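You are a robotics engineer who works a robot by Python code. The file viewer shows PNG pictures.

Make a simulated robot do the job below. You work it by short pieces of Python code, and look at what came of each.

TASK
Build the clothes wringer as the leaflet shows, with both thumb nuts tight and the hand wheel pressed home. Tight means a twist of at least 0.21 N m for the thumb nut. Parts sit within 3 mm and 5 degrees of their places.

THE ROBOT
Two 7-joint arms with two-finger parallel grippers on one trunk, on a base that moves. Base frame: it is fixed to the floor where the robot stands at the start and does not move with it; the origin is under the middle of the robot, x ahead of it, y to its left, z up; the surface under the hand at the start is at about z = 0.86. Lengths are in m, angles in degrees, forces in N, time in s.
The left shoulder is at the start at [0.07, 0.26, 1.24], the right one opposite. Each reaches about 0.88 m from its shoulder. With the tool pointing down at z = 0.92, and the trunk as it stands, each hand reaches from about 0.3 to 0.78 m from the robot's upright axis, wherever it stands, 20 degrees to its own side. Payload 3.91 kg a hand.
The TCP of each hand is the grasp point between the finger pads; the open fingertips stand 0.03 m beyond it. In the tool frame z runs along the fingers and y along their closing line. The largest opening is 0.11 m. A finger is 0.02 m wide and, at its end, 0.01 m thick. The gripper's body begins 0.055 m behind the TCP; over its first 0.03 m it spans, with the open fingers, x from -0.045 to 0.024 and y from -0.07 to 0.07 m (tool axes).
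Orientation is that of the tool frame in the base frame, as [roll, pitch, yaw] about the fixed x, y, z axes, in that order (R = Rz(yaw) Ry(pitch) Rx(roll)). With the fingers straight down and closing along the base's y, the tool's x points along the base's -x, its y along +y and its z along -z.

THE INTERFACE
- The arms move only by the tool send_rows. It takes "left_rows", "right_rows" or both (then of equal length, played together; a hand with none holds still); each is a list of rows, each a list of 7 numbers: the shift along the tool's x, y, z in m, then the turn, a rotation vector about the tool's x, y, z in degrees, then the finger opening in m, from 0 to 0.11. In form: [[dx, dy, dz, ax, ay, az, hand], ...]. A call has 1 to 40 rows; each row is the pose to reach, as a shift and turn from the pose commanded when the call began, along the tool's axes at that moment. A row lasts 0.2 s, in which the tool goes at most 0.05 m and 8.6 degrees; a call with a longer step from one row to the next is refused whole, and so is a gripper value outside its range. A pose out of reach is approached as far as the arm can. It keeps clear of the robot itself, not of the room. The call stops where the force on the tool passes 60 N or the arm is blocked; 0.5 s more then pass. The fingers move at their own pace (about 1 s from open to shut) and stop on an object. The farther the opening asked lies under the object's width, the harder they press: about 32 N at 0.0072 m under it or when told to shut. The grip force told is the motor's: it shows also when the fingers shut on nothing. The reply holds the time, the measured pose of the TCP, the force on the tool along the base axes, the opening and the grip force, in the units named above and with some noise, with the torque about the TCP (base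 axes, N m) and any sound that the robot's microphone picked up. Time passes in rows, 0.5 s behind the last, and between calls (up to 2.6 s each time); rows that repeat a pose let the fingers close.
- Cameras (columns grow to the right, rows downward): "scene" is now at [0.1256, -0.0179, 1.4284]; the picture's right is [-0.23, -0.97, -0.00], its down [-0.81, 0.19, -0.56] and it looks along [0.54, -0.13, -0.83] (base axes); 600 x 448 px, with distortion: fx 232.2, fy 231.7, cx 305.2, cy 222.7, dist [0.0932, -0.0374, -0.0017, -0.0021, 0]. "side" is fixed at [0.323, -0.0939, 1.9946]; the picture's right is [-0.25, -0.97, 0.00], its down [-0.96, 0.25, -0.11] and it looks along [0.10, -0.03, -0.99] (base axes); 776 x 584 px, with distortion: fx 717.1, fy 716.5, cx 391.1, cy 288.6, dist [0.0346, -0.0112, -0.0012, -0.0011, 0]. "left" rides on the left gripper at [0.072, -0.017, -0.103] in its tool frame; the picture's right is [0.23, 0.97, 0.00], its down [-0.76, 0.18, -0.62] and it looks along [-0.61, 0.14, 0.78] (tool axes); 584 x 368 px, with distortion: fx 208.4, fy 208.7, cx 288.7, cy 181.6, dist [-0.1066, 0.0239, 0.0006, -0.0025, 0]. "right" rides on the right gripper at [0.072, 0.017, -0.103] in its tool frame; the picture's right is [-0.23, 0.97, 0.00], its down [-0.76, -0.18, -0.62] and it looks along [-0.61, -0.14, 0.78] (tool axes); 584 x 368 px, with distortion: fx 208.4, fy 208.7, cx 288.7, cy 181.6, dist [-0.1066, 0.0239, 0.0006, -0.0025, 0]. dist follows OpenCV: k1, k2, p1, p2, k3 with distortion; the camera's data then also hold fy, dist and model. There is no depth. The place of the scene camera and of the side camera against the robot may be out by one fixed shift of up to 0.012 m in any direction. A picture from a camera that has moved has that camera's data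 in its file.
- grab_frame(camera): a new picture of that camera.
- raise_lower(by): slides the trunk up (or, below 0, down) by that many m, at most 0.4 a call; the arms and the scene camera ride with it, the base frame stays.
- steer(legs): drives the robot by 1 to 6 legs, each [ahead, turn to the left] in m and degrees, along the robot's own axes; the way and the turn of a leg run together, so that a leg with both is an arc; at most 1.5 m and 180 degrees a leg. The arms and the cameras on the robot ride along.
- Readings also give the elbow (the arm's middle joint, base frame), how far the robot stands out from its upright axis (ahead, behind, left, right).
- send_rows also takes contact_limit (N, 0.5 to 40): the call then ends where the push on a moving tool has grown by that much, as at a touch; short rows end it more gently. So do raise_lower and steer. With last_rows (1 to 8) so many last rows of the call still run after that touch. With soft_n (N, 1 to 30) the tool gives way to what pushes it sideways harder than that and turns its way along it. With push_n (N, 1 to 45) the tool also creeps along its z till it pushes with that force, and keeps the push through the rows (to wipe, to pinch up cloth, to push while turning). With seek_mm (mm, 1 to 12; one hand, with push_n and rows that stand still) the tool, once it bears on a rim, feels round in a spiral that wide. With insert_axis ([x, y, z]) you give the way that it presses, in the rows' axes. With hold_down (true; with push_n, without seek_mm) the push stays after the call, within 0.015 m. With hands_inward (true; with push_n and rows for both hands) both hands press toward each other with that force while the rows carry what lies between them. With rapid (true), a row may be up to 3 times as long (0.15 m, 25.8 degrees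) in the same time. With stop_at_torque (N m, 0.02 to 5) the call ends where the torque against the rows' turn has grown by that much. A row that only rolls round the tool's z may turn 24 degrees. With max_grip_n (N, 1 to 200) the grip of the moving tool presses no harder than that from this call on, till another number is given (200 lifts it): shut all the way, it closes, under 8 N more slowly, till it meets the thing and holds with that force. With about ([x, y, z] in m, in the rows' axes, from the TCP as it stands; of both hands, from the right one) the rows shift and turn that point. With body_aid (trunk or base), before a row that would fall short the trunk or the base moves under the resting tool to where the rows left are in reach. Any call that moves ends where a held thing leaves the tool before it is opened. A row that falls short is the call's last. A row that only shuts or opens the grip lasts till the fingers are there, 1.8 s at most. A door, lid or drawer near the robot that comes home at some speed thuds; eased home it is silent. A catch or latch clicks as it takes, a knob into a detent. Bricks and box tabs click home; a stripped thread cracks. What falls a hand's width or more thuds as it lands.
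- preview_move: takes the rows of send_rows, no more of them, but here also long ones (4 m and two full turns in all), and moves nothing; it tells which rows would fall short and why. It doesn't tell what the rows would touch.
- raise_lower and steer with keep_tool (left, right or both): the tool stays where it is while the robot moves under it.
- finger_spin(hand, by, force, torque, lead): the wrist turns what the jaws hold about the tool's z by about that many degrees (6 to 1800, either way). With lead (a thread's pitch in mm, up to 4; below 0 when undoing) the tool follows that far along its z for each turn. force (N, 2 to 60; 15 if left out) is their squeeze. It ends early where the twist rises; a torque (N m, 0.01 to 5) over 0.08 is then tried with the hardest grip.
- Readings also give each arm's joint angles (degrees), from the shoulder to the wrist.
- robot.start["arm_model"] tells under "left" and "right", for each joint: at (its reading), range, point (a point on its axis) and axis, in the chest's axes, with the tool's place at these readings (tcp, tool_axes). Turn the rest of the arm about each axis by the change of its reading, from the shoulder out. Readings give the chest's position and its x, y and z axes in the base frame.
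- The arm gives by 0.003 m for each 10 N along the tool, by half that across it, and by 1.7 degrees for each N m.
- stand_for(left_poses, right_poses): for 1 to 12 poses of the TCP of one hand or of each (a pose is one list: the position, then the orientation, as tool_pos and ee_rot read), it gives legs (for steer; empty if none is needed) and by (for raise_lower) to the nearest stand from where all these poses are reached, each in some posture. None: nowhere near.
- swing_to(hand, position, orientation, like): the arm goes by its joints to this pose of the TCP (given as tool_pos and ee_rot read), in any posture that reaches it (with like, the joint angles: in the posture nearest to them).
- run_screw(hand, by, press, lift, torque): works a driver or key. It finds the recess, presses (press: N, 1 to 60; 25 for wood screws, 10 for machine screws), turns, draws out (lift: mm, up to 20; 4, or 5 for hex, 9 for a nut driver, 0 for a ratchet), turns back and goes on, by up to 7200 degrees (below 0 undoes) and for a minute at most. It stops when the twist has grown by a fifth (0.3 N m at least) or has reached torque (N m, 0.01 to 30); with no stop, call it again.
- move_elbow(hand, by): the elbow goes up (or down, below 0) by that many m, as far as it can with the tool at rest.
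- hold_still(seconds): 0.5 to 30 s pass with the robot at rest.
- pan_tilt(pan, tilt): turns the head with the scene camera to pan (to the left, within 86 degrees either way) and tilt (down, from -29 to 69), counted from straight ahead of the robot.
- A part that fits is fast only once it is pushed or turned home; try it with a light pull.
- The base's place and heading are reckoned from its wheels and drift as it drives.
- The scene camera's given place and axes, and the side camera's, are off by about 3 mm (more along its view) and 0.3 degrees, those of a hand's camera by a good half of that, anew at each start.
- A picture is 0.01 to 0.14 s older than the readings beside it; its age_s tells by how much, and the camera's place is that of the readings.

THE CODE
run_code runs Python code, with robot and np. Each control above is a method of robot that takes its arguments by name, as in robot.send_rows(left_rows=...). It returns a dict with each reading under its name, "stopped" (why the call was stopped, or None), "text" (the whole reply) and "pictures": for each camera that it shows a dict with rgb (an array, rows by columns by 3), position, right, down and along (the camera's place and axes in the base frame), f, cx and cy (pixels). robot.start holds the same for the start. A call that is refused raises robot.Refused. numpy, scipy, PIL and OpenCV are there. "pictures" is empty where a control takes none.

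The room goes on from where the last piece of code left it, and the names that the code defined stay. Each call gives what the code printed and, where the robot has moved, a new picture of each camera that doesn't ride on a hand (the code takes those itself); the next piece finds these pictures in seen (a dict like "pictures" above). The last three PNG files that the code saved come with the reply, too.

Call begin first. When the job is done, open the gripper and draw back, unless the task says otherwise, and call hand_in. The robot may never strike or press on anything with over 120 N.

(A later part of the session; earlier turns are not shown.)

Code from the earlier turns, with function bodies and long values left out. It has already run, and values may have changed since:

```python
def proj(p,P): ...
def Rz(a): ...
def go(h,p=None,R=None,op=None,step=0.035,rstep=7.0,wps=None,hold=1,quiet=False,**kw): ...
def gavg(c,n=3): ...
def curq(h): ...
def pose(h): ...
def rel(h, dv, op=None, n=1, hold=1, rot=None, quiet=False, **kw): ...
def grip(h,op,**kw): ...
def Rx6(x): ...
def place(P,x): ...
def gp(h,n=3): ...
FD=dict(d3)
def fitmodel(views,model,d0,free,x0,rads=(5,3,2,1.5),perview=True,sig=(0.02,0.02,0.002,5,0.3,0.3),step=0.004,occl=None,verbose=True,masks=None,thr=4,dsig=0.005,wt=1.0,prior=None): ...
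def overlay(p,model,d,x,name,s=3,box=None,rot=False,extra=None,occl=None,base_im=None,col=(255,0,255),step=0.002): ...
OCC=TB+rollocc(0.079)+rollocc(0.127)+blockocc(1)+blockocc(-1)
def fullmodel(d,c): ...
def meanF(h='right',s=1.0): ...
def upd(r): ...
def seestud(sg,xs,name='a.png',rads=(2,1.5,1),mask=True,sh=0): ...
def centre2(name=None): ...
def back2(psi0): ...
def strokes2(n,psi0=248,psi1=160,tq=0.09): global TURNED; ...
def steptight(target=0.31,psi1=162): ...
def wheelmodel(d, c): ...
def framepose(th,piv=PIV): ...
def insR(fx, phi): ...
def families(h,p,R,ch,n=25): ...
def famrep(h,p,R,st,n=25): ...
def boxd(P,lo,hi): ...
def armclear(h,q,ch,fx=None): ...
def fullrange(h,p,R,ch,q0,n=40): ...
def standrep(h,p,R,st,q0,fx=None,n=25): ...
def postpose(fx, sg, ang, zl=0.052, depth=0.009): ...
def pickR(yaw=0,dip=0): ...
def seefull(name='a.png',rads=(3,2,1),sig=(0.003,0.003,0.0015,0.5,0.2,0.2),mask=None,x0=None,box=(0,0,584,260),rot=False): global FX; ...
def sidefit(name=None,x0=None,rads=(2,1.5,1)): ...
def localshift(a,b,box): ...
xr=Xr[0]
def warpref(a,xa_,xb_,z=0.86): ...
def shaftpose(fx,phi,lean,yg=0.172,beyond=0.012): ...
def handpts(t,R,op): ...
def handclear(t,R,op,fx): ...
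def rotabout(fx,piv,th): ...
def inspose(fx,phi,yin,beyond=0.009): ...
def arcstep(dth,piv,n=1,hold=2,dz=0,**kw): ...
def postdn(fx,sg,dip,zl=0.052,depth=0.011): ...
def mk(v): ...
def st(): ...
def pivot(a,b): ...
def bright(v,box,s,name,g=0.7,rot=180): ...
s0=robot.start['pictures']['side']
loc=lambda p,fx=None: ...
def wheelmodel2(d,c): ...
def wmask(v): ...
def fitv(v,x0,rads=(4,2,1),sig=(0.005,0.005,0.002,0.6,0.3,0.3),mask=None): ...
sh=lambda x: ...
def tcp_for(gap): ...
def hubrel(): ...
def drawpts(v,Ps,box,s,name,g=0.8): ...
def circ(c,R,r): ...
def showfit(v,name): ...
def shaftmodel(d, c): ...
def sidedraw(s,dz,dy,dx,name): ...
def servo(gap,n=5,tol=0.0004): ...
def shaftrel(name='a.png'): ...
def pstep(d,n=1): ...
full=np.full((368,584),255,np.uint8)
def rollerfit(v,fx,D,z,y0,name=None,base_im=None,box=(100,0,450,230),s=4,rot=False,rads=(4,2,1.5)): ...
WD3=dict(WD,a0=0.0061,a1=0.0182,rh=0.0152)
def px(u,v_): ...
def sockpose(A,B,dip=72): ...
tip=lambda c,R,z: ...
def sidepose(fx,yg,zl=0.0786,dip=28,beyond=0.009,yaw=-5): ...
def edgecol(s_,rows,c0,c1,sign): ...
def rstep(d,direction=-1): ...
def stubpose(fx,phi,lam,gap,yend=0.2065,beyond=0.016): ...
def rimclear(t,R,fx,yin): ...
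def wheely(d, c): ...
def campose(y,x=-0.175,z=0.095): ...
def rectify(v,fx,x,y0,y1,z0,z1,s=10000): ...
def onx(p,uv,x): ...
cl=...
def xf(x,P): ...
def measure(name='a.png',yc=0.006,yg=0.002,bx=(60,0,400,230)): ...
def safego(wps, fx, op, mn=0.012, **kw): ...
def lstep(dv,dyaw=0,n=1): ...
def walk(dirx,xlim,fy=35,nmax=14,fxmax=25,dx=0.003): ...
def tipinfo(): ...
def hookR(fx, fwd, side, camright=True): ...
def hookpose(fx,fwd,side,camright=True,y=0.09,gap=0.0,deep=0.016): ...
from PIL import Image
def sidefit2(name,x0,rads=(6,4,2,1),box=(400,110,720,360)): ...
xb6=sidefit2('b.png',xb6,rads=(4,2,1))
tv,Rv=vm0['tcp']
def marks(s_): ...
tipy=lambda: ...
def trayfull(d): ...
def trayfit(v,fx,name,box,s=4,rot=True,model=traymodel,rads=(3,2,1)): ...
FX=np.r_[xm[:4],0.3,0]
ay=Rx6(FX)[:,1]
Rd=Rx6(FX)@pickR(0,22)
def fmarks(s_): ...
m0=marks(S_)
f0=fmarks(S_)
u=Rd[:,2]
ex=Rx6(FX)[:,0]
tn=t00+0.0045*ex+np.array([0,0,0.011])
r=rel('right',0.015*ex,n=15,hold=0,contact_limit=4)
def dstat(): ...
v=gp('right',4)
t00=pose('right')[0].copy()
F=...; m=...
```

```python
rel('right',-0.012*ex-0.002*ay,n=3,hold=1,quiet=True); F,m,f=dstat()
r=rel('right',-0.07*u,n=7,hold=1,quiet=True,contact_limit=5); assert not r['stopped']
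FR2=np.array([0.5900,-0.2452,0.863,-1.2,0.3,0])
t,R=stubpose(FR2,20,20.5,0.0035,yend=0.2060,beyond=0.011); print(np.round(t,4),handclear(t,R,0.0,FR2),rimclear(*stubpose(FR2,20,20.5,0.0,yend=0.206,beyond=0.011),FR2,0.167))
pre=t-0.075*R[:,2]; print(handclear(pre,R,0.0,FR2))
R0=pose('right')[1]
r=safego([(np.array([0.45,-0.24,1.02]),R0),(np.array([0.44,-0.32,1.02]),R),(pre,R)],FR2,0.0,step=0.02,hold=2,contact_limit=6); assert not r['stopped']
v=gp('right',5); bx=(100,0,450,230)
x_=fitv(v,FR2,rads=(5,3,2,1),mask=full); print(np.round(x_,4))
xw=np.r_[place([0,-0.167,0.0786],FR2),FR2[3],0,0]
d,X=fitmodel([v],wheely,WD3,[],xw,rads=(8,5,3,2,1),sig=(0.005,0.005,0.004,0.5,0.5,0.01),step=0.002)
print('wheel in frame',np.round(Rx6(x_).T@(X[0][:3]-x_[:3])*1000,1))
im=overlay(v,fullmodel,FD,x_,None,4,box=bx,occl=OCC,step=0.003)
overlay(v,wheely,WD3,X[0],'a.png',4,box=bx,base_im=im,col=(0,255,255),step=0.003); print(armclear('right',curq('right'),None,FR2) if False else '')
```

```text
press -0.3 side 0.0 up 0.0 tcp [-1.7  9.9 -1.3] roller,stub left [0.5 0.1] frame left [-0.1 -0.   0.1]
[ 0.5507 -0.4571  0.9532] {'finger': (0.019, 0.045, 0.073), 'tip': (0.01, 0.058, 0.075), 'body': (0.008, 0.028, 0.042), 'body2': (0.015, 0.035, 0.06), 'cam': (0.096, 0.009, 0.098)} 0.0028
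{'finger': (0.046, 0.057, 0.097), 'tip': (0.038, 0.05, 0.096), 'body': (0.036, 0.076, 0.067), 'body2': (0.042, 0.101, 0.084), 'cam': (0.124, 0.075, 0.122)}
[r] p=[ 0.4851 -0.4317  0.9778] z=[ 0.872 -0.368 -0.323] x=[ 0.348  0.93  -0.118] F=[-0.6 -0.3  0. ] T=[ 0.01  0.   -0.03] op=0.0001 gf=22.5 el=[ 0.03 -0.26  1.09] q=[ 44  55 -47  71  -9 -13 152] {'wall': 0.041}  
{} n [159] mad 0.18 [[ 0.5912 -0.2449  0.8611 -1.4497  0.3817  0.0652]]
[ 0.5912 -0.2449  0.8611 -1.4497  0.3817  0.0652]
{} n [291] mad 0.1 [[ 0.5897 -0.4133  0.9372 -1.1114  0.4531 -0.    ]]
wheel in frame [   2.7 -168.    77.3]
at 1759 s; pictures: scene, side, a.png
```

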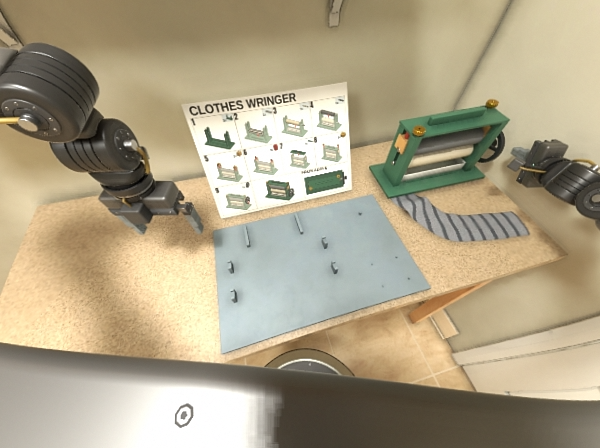

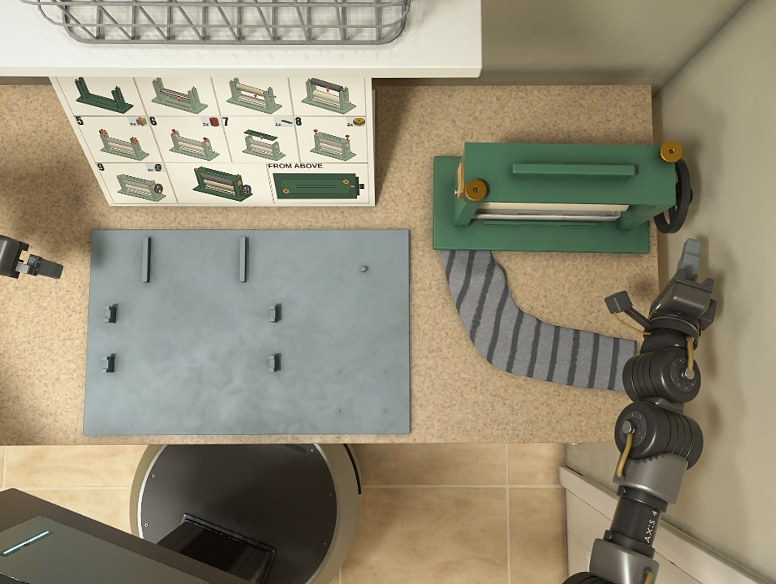

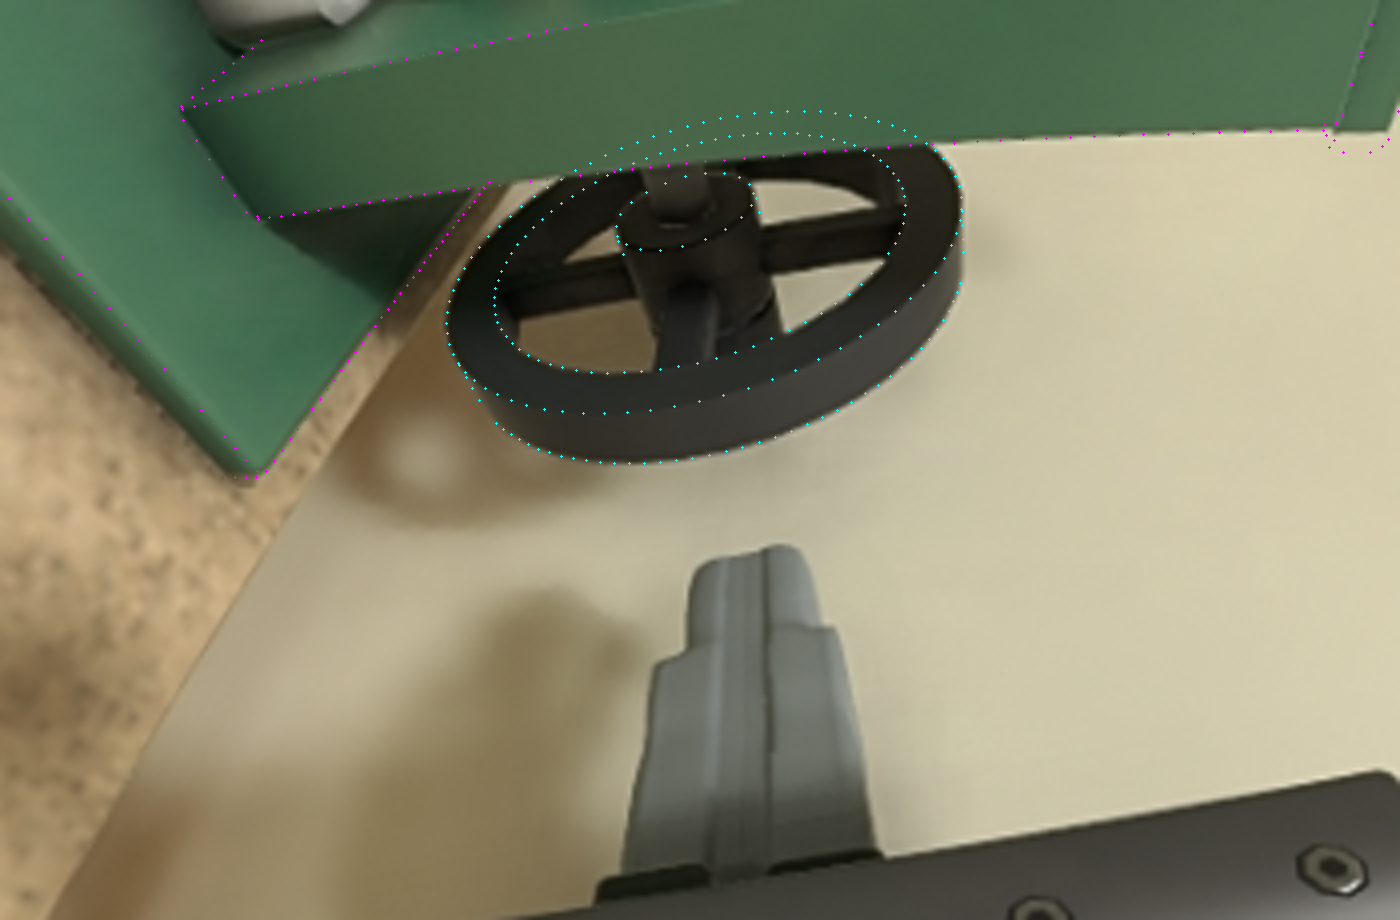

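```python
FW=np.r_[0,0,0,-1.2,0,0]; FW[:3]=X[0][:3]-Rx6(FW)@np.array([0,-0.168,0.0786]); ay=Rx6(FW)[:,1]
t,R=stubpose(FW,20,20.5,0.0035,yend=0.207,beyond=0.011); print(np.round(t,4),handclear(t,R,0.0,FW))
r=go('right',t-0.06*R[:,2],R,step=0.006,hold=2,quiet=True,contact_limit=3); assert not r['stopped']
r=go('right',t,R,step=0.004,contact_limit=3,hold=2)
print(np.round(meanF(),1))
v=gp('right',4); bright(v,(100,0,450,230),4,'a.png',0.7,0)
s=gavg('side',4); Image.fromarray(s['rgb'].astype(np.uint8)).crop((600,140,740,300)).resize((980,1120),Image.BICUBIC).save('b.png')
```

```text
[ 0.5539 -0.4578  0.9499] {'finger': (0.018, 0.046, 0.07), 'tip': (0.009, 0.059, 0.072), 'body': (0.008, 0.029, 0.039), 'body2': (0.015, 0.035, 0.056), 'cam': (0.096, 0.009, 0.094)}
[r] p=[ 0.5542 -0.4572  0.9496] z=[ 0.875 -0.368 -0.315] x=[ 0.348  0.93  -0.118] F=[-0.3  0.3 -0.5] T=[ 0.01  0.01 -0.01] op=0.0001 gf=22.1 el=[ 0.13 -0.23  1.09] q=[ 56  41 -51  40 -10   0 144] {'wall': 0.016, 'table': 0.035}  
[-0.1  0.2  0.2]
at 1765 s; pictures: scene, side, a.png, b.png
```

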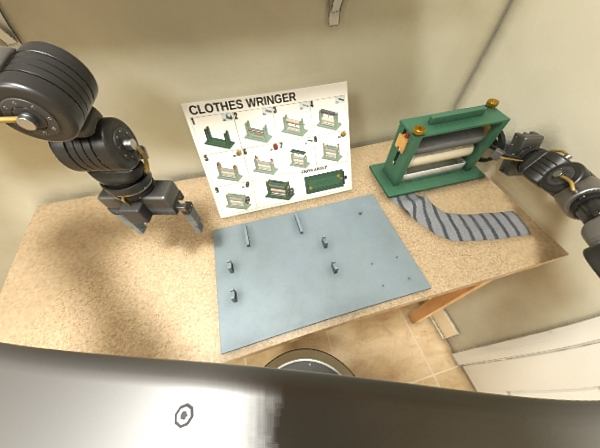

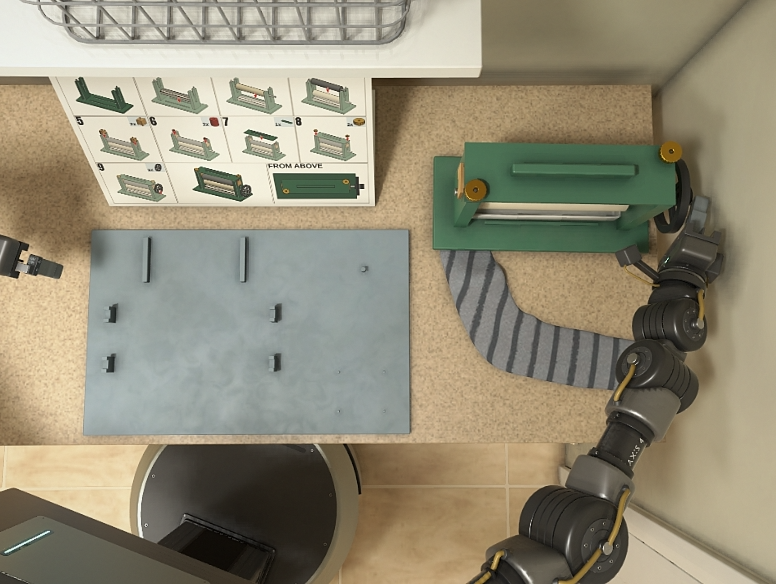

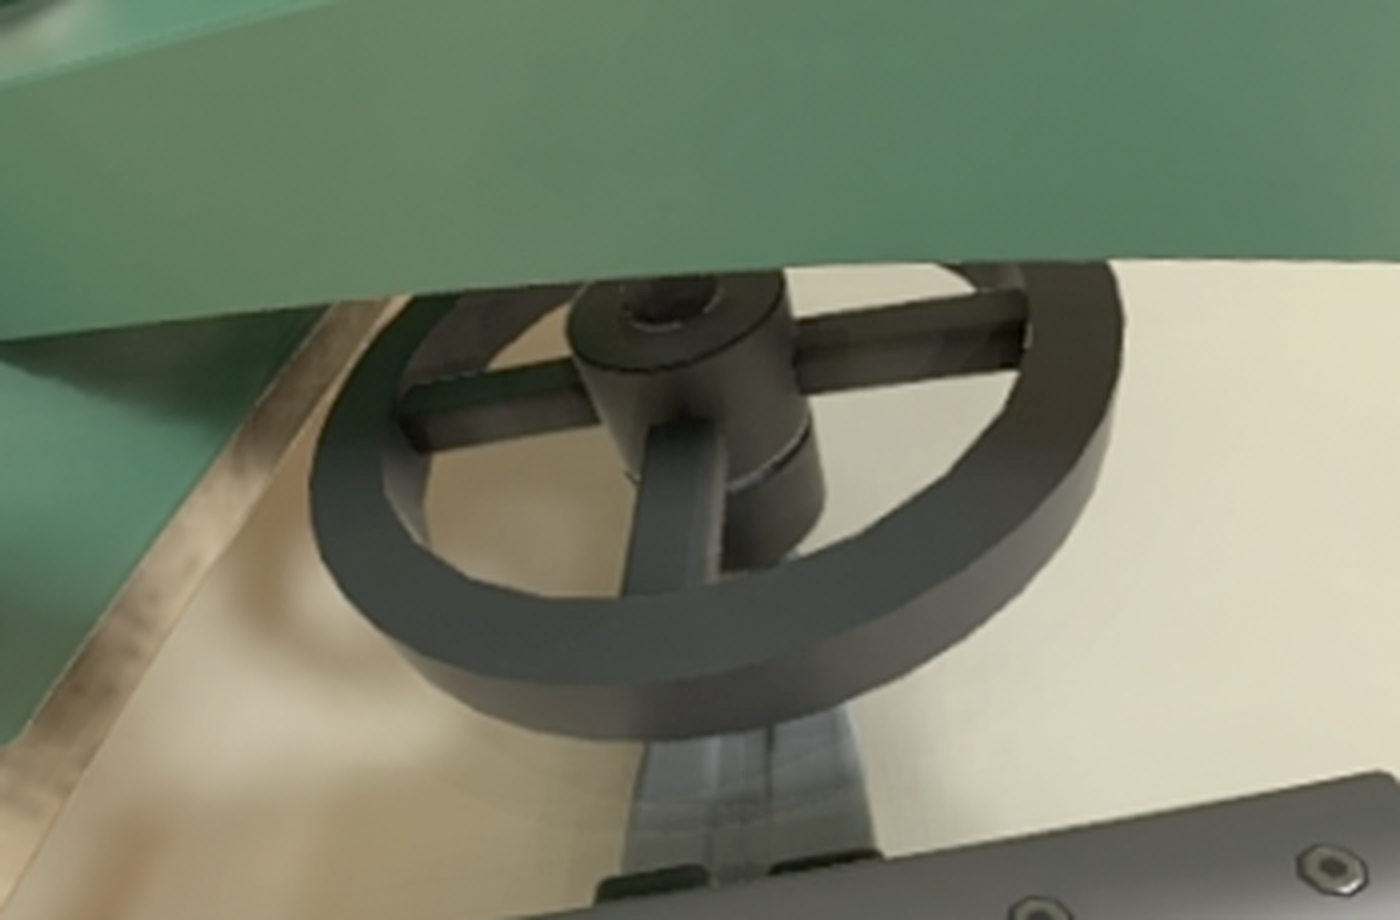

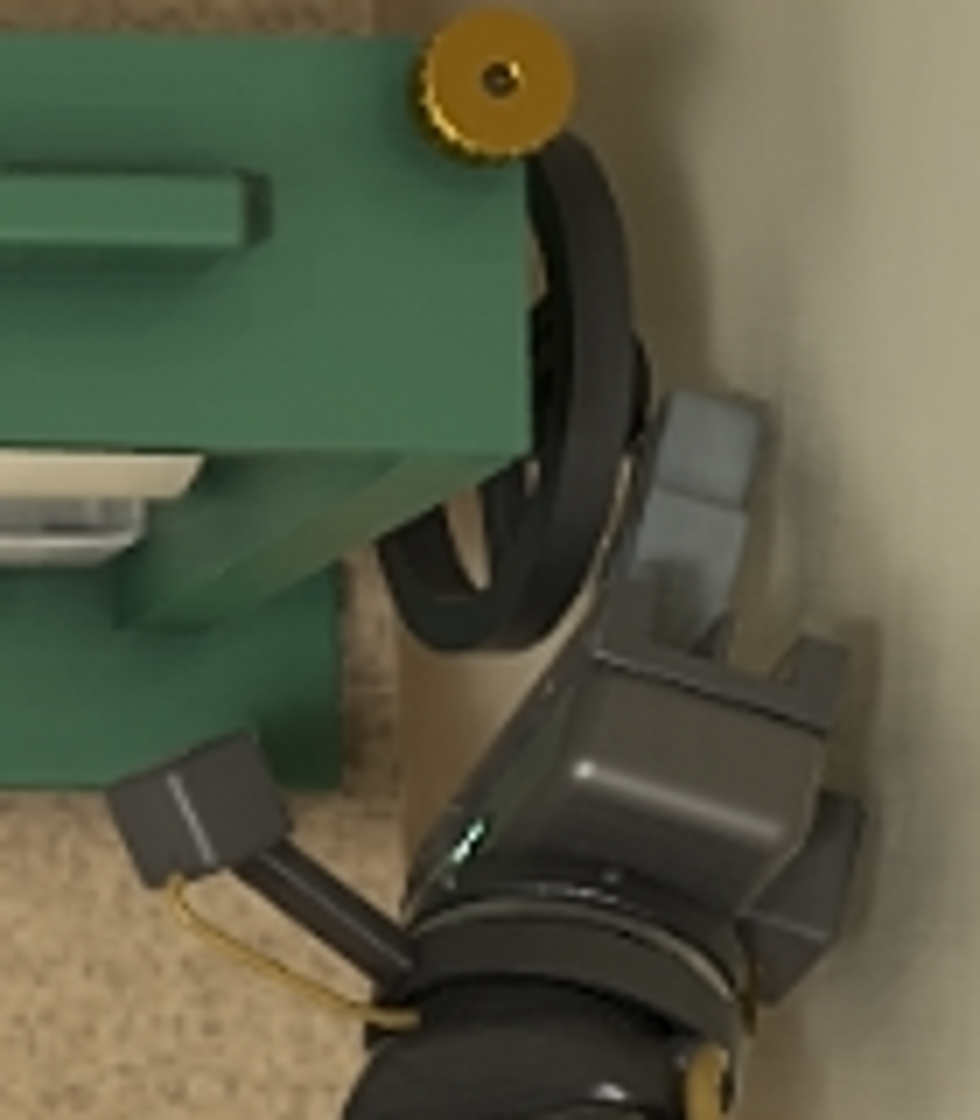

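```python
rel('right',0.002*R[:,2],hold=1,quiet=True)
def marks(s_): return np.array([edgecol(s_,(205,210),612,634,-1),edgecol(s_,(188,194),682,697,1)])
m0=marks(gavg('side',6)); print(m0)
r=rel('right',0.008*ay,n=10,hold=0,contact_limit=3.5); print(np.round(meanF(),1))
tipy=lambda: Rx6(FW).T@(pose('right')[0]-FW[:3]); y00=tipy()[1]
for i in range(18):
    F,tr,m=rstep(0.001 if (i<3 or F[1]>-7) else 0.0006,direction=1)
    if F[1]<-15 or m.mean()<-1.5: break
```

```text
[627.5223 691.8791]
[r] p=[ 0.5557 -0.4549  0.9493] z=[ 0.874 -0.37  -0.315] x=[ 0.35   0.929 -0.118] F=[-0.7 -2.  -0.2] T=[-0.01  0.03 -0.05] op=0.0001 gf=22.1 el=[ 0.13 -0.23  1.09] q=[ 56  40 -51  41 -10   0 144] {'wall': 0.018, 'table': 0.034} STOP:stopped in row 8 (right hand): the force on the tool changed by as much as was asked; the commanded pose now l 
[-1.6 -2.  -0.3]
F [-0.9 -3.6 -0.9] tcp travel -0.1 roller, stub mm [-0.  0.]
F [-1.3 -3.8 -0.9] tcp travel -0.1 roller, stub mm [-0.  0.]
F [ 0.7 -5.7 -0.3] tcp travel -0.3 roller, stub mm [-0.1 -0. ]
F [ 1.3 -7.3  1. ] tcp travel -0.4 roller, stub mm [-0.1 -0. ]
F [ 1.5 -8.8  1. ] tcp travel -0.9 roller, stub mm [-0.2 -0.1]
F [  1.  -10.5   1.5] tcp travel -1.0 roller, stub mm [-0.2 -0.1]
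F [  0.9 -10.2   1.5] tcp travel -1.1 roller, stub mm [-0.3 -0.2]
F [  1.4 -10.1  -0.3] tcp travel -1.1 roller, stub mm [-0.3 -0.2]
F [  1.7 -11.7   0.1] tcp travel -1.3 roller, stub mm [-0.3 -0.3]
F [  1.1 -12.9   0.7] tcp travel -0.3 roller, stub mm [-0.6 -0.7]
F [  1.2 -11.2   1. ] tcp travel -3.1 roller, stub mm [-1.9 -2.3]
at 1780 s; pictures: scene, side
```

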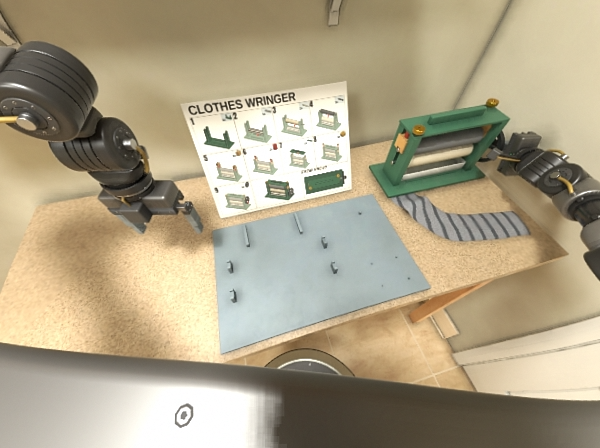

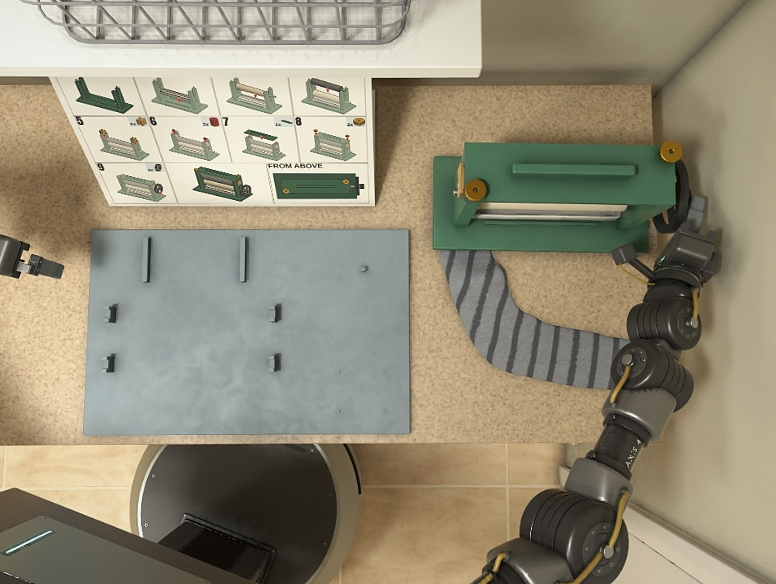

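```python
rel('right',-0.0105*ay,n=4,hold=1); F=meanF(); print(np.round(F,1),np.round((marks(gavg('side',5))-m0)*1.47,1), 'from t',np.round((pose('right')[0]-t)@ay*1000,1))
assert np.linalg.norm(F)<1.2
R=pose('right')[1]
r=rel('right',-0.085*R[:,2],n=12,hold=1,contact_limit=3); assert not r['stopped']
print(np.round((marks(gavg('side',5))-m0)*1.47,1))
vW=gp('right',5); bx=(100,0,450,230)
x_=fitv(vW,FR2,rads=(5,3,2,1),mask=full)
xw=np.r_[place([0,-0.165,0.0786],FR2),FR2[3],0,0]
d,X=fitmodel([vW],wheely,WD3,[],xw,rads=(8,5,3,2,1),sig=(0.005,0.005,0.004,0.5,0.5,0.01),step=0.002)
print('wheel in frame',np.round(Rx6(x_).T@(X[0][:3]-x_[:3])*1000,1))
im=overlay(vW,fullmodel,FD,x_,None,4,box=bx,occl=OCC,step=0.003)
overlay(vW,wheely,WD3,X[0],'a.png',4,box=bx,base_im=im,col=(0,255,255),step=0.003)
```

```text
[r] p=[ 0.5562 -0.4556  0.9498] z=[ 0.875 -0.368 -0.315] x=[ 0.348  0.93  -0.118] F=[-0.4 -0.  -0.5] T=[-0.02  0.   -0.02] op=0.0001 gf=22.8 el=[ 0.14 -0.22  1.09] q=[ 56  40 -51  40 -10   1 143] {'wall': 0.017, 'table': 0.034}  
[-0.1 -0.3  0.3] [-1.8 -2.3] from t 2.0
[r] p=[ 0.4813 -0.4255  0.9775] z=[ 0.875 -0.368 -0.315] x=[ 0.348  0.93  -0.118] F=[0.2 0.1 0.3] T=[0.03 0.01 0.02] op=0.0001 gf=22.6 el=[ 0.02 -0.27  1.09] q=[ 43  56 -46  73  -8 -14 152] {'wall': 0.046}  
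[-1.8 -2.3]
{} n [161] mad 0.2 [[ 0.5906 -0.2438  0.8618 -1.322   0.3721  0.0765]]
{} n [266] mad 0.1 [[ 0.5894 -0.4104  0.9382 -1.1018  0.3851 -0.    ]]
wheel in frame [   2.5 -166.1   77.4]
at 1786 s; pictures: scene, side, a.png
```

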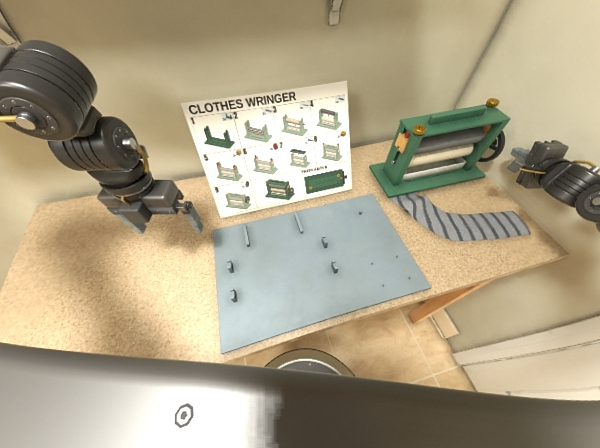

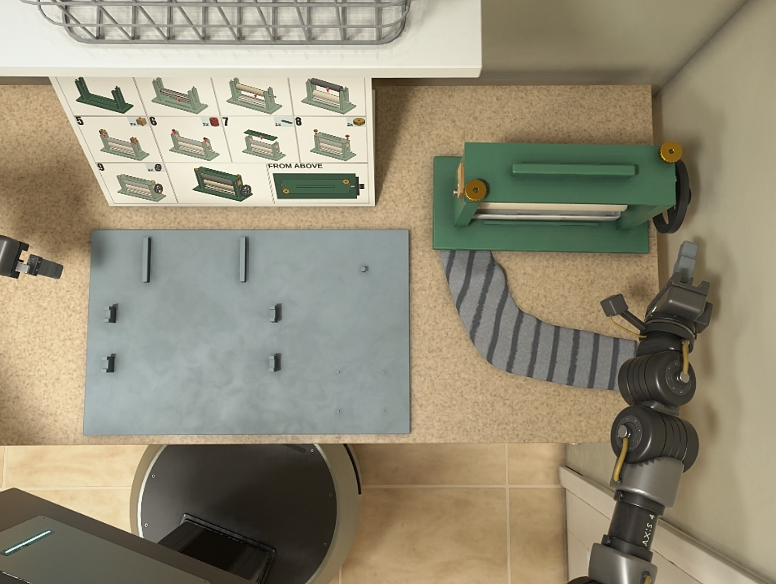

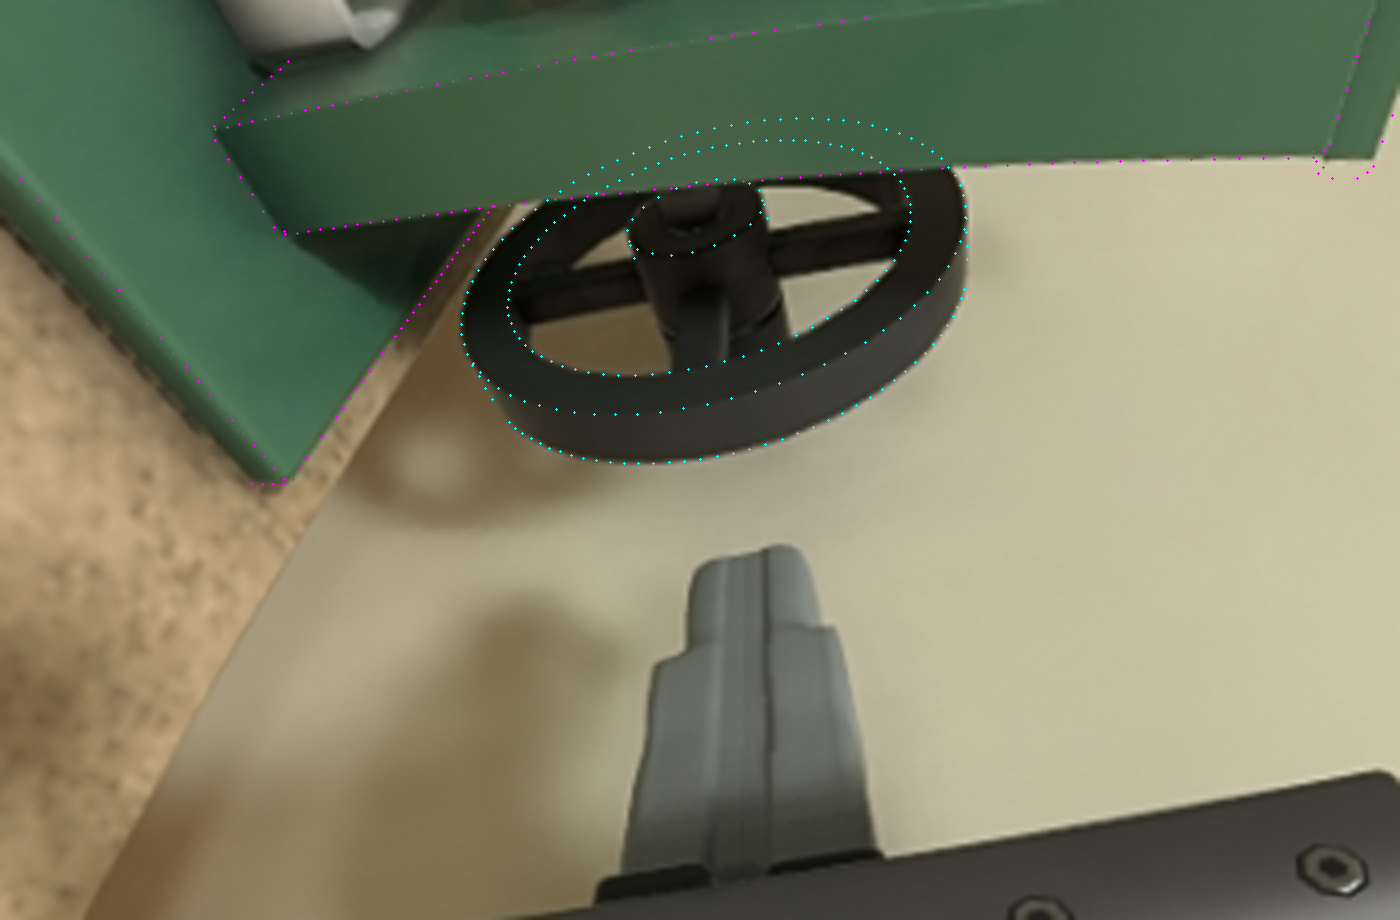

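```python
r=safego([(np.array([0.44,-0.32,1.02]),R),(np.array([0.44,-0.17,1.02]),Rv),(tv-0.04*Rv[:,2],Rv),(tv,Rv)],FX,0.0,step=0.02,hold=2,contact_limit=6); assert not r['stopped']
print(handclear(*pose('right'),0.09,FX))
grip('right',0.09,quiet=True)
vm6,xm,lc,lg=measure('a.png',-0.001,-0.001); print(np.round(xm,4))
trayfit(vm6,xm,None,(60,0,300,130),2)
```

```text
[r] p=[ 0.4959 -0.1072  0.9754] z=[ 0.887 -0.013 -0.462] x=[-0.462  0.008 -0.887] F=[ 0.2 -0.1  0.7] T=[ 0.   -0.04  0.05] op=0.0001 gf=21.7 el=[ 0.06 -0.25  1.08] q=[ 47  51 -61 112 -20 -41  79]   
{'finger': (0.316, 0.049, 0.104), 'tip': (0.324, 0.023, 0.092), 'body': (0.311, 0.083, 0.119), 'body2': (0.322, 0.107, 0.119), 'cam': (0.374, 0.142, 0.049)}
{} n [467] mad 0.19 [[ 0.5894 -0.2481  0.8637 -1.1741  0.1486  0.1696]]
roller in frame [ 0.9 -0.4 78.1]
roller in frame [  0.9  -1.6 126.3]
[ 0.5894 -0.2481  0.8637 -1.1741  0.1486  0.1696]
tray in frame [-0.6 -0.3 11. ] [-0.15 -0.02  0.23]
at 1804 s; pictures: scene, side, a.png
```

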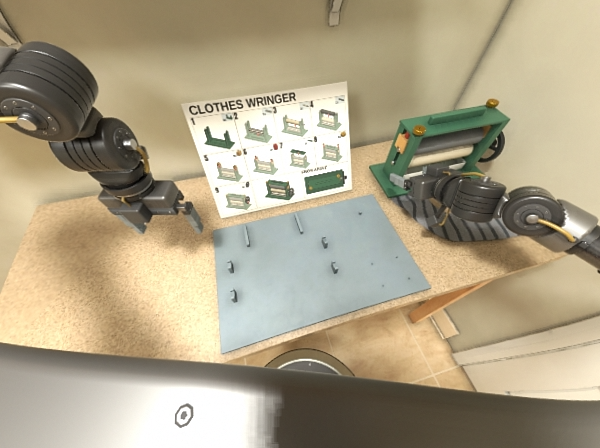

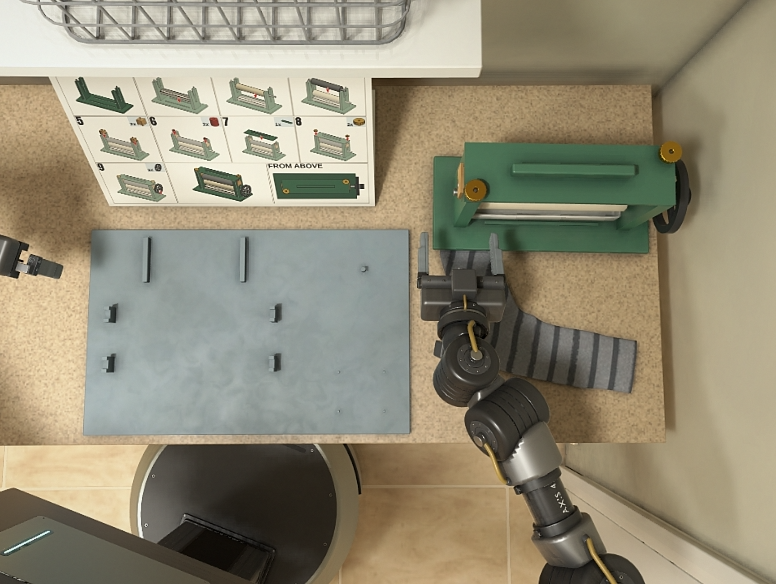

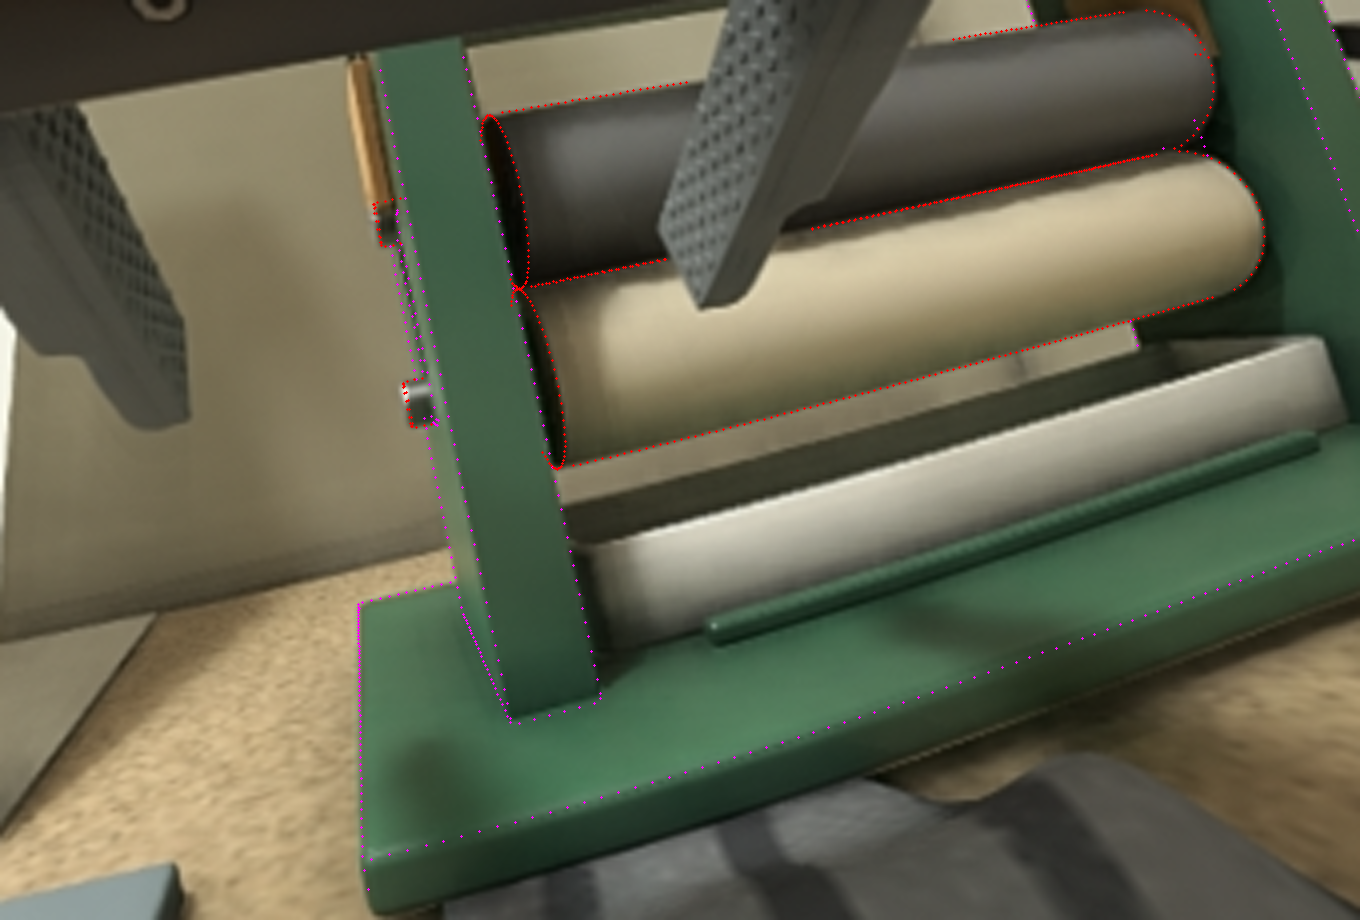

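```python
pk=np.array([0.43,0.0,1.08]); Rk=Rz(5)@Rv
print(standrep('right',pk,Rk,(0.0015,0.3486,-21.1,1.245),curq('right'),FX))
r=safego([(tv-0.07*Rv[:,2],Rv),(np.array([0.425,-0.09,1.06]),Rv),(pk,Rk)],FX,0.09,step=0.015,hold=2,contact_limit=6); assert not r['stopped']
ps=gavg('side',6); p0=s0 if 'rgb' in s0 else s0['side']
box=(400,110,720,430)
A=np.asarray(Image.fromarray(p0['rgb'].astype(np.uint8)).crop(box).resize((800,800),Image.LANCZOS)); B=np.asarray(Image.fromarray(ps['rgb'].astype(np.uint8)).crop(box).resize((800,800),Image.LANCZOS))
Image.fromarray(np.hstack([A,B])).save('a.png')
Image.fromarray(((p0['rgb'].astype(float)+ps['rgb'])/2).astype(np.uint8)).resize((1552,1168),Image.LANCZOS).save('b.png')
print(np.round(sidefit2(None,xb6,rads=(3,2,1)),4), xr)
```

```text
q [ 84  49 -87 138 -48 -55 128] m 5 el [ 0.13 -0.27  1.22] best {'wall': 0.148, 'table': 0.221, 'shelf': 0.322, 'frame': 0.193} worst {'wall': 0.147, 'table': 0.182, 'shelf': 0.321, 'frame': 0.193} j7 [118. 134.]
[r] p=[0.4313 0.0007 1.0805] z=[ 0.886  0.058 -0.46 ] x=[-0.459 -0.029 -0.888] F=[-0.3  1.   0.3] T=[-0.01 -0.    0.02] op=0.0894 gf=0.0 el=[ 0.13 -0.26  1.17] q=[ 73  46 -69 138 -63 -55 132]   
[ 0.5916 -0.2471  0.8609 -0.8785  1.1714  0.7013] [ 0.5947 -0.2433  0.8582 -0.0953  0.0979  0.4475]
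at 1813 s; pictures: scene, side, a.png, b.png
```

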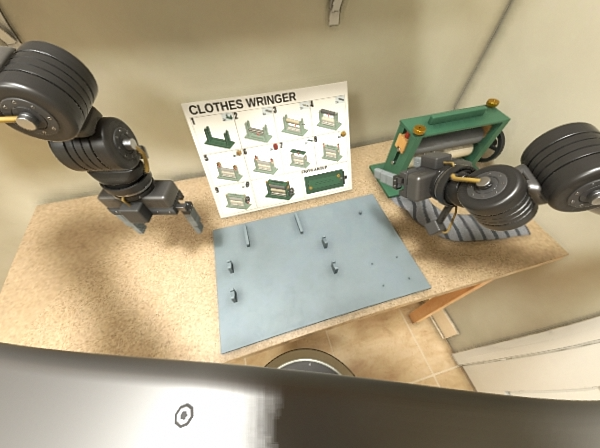

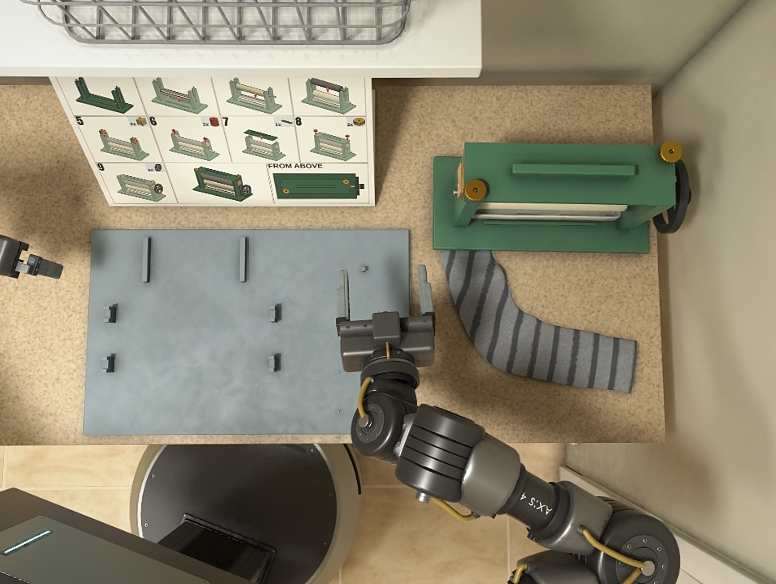

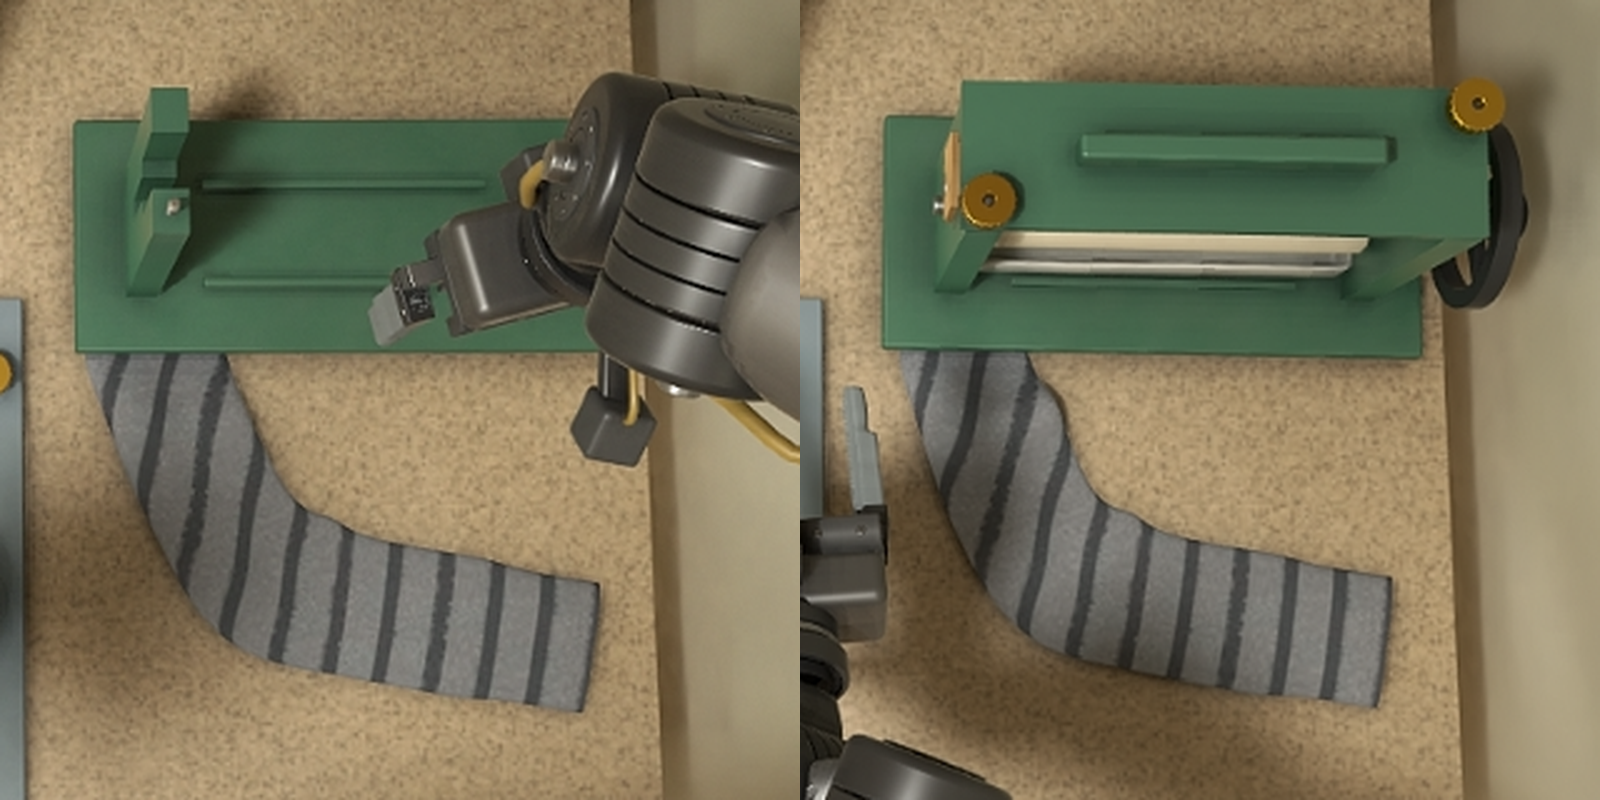

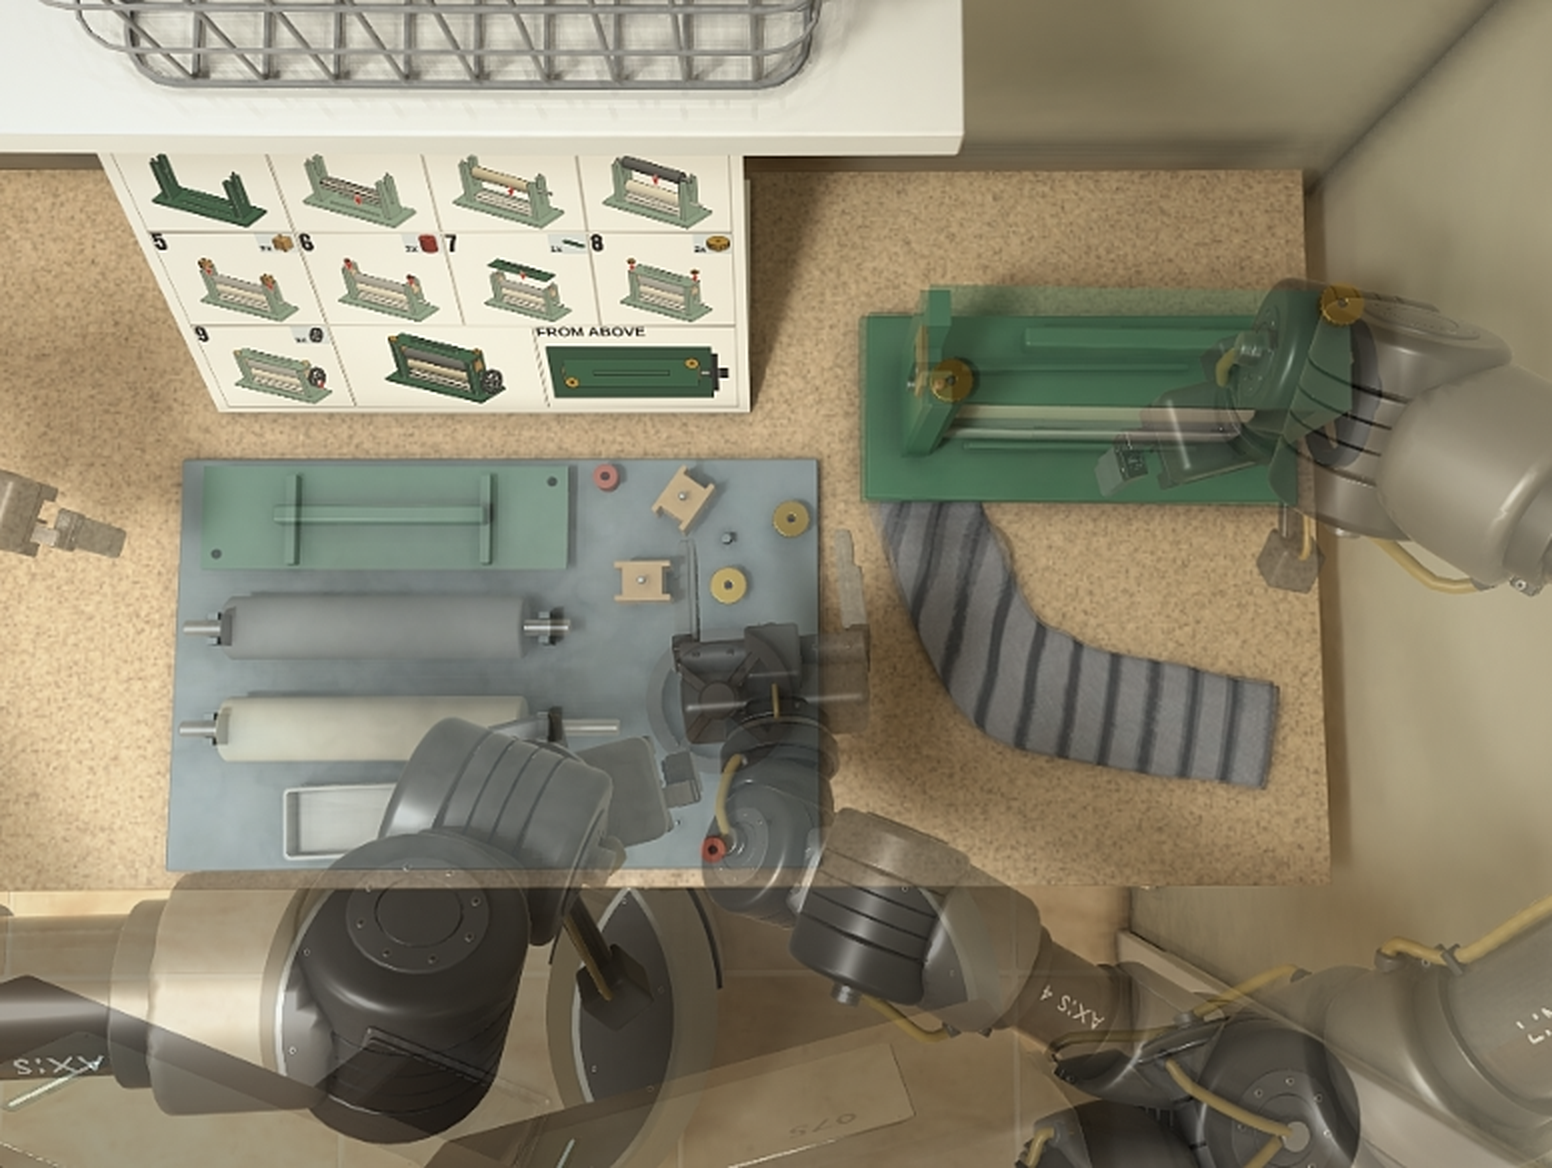

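```python
S1=gavg('side',5)
r=upd(robot.hold_still(seconds=5)); print('right',np.round(r['right_mean force'],2),'left',np.round(r['left_mean force'],2),r['left_opening'],r['right_opening'],r['stopped'])
S2=gavg('side',5); print('drift px',localshift(S1,S2,(425,135,700,260)), cl(curq('left')))
v=gp('right',6); bright(v,(0,0,584,368),2.5,'a.png',0.8,180)
x_=fitv(v,FX,rads=(5,3,2,1),sig=(0.005,0.005,0.003,0.6,0.5,0.5),mask=full)
c=proj(v,place(np.array([0,0.1,0.13]),x_))[0]; cx,cy=584-c[0],368-c[1]
bright(v,(int(cx-70),int(cy-70),int(cx+110),int(cy+90)),7,'b.png',0.75,180)
print(r['text'][-600:])
```

```text
right [ 0.   -0.12  0.14] left [-0.02  0.05  0.03] 0.11 0.0894 None
drift px [ 0. -0.] [0.061, 0.038]
{} n [935] mad 0.16 [[ 0.5906 -0.2503  0.8631 -1.4362  0.2749  0.2343]]
6]
right_ee_rot: [179.9, 62.6, 168.7]
right_force: [-0.5, 0.6, -0.1]
right_mean force: [0.0, -0.12, 0.14]
right_ft_torque: [-0.02, 0.0, -0.02]
right_opening: 0.0894
right_gripper_force: 0.1
right_joint angles: [72.8, 46.5, -69.1, 138.3, -63.3, -54.7, 132.5]
right_elbow: [0.0302, -0.2877, 1.1741]
trunk travel left (down, up): [-0.754, 0.186]
robot x, y, heading: [0.0579, 0.3306, -36.1]
stands out: [0.578, 0.284, 0.612, 0.59]
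chest position: [0.0565, 0.3295, 1.2429]
chest axes: [[0.8069, -0.5907, -0.0002], [0.5907, 0.8069, 0.0], [0.0001, -0.0001, 1.0]]
head pan, tilt: [4.9, 54.9]
stops so far: 3
at 1818 s; pictures: scene, side, a.png, b.png
```

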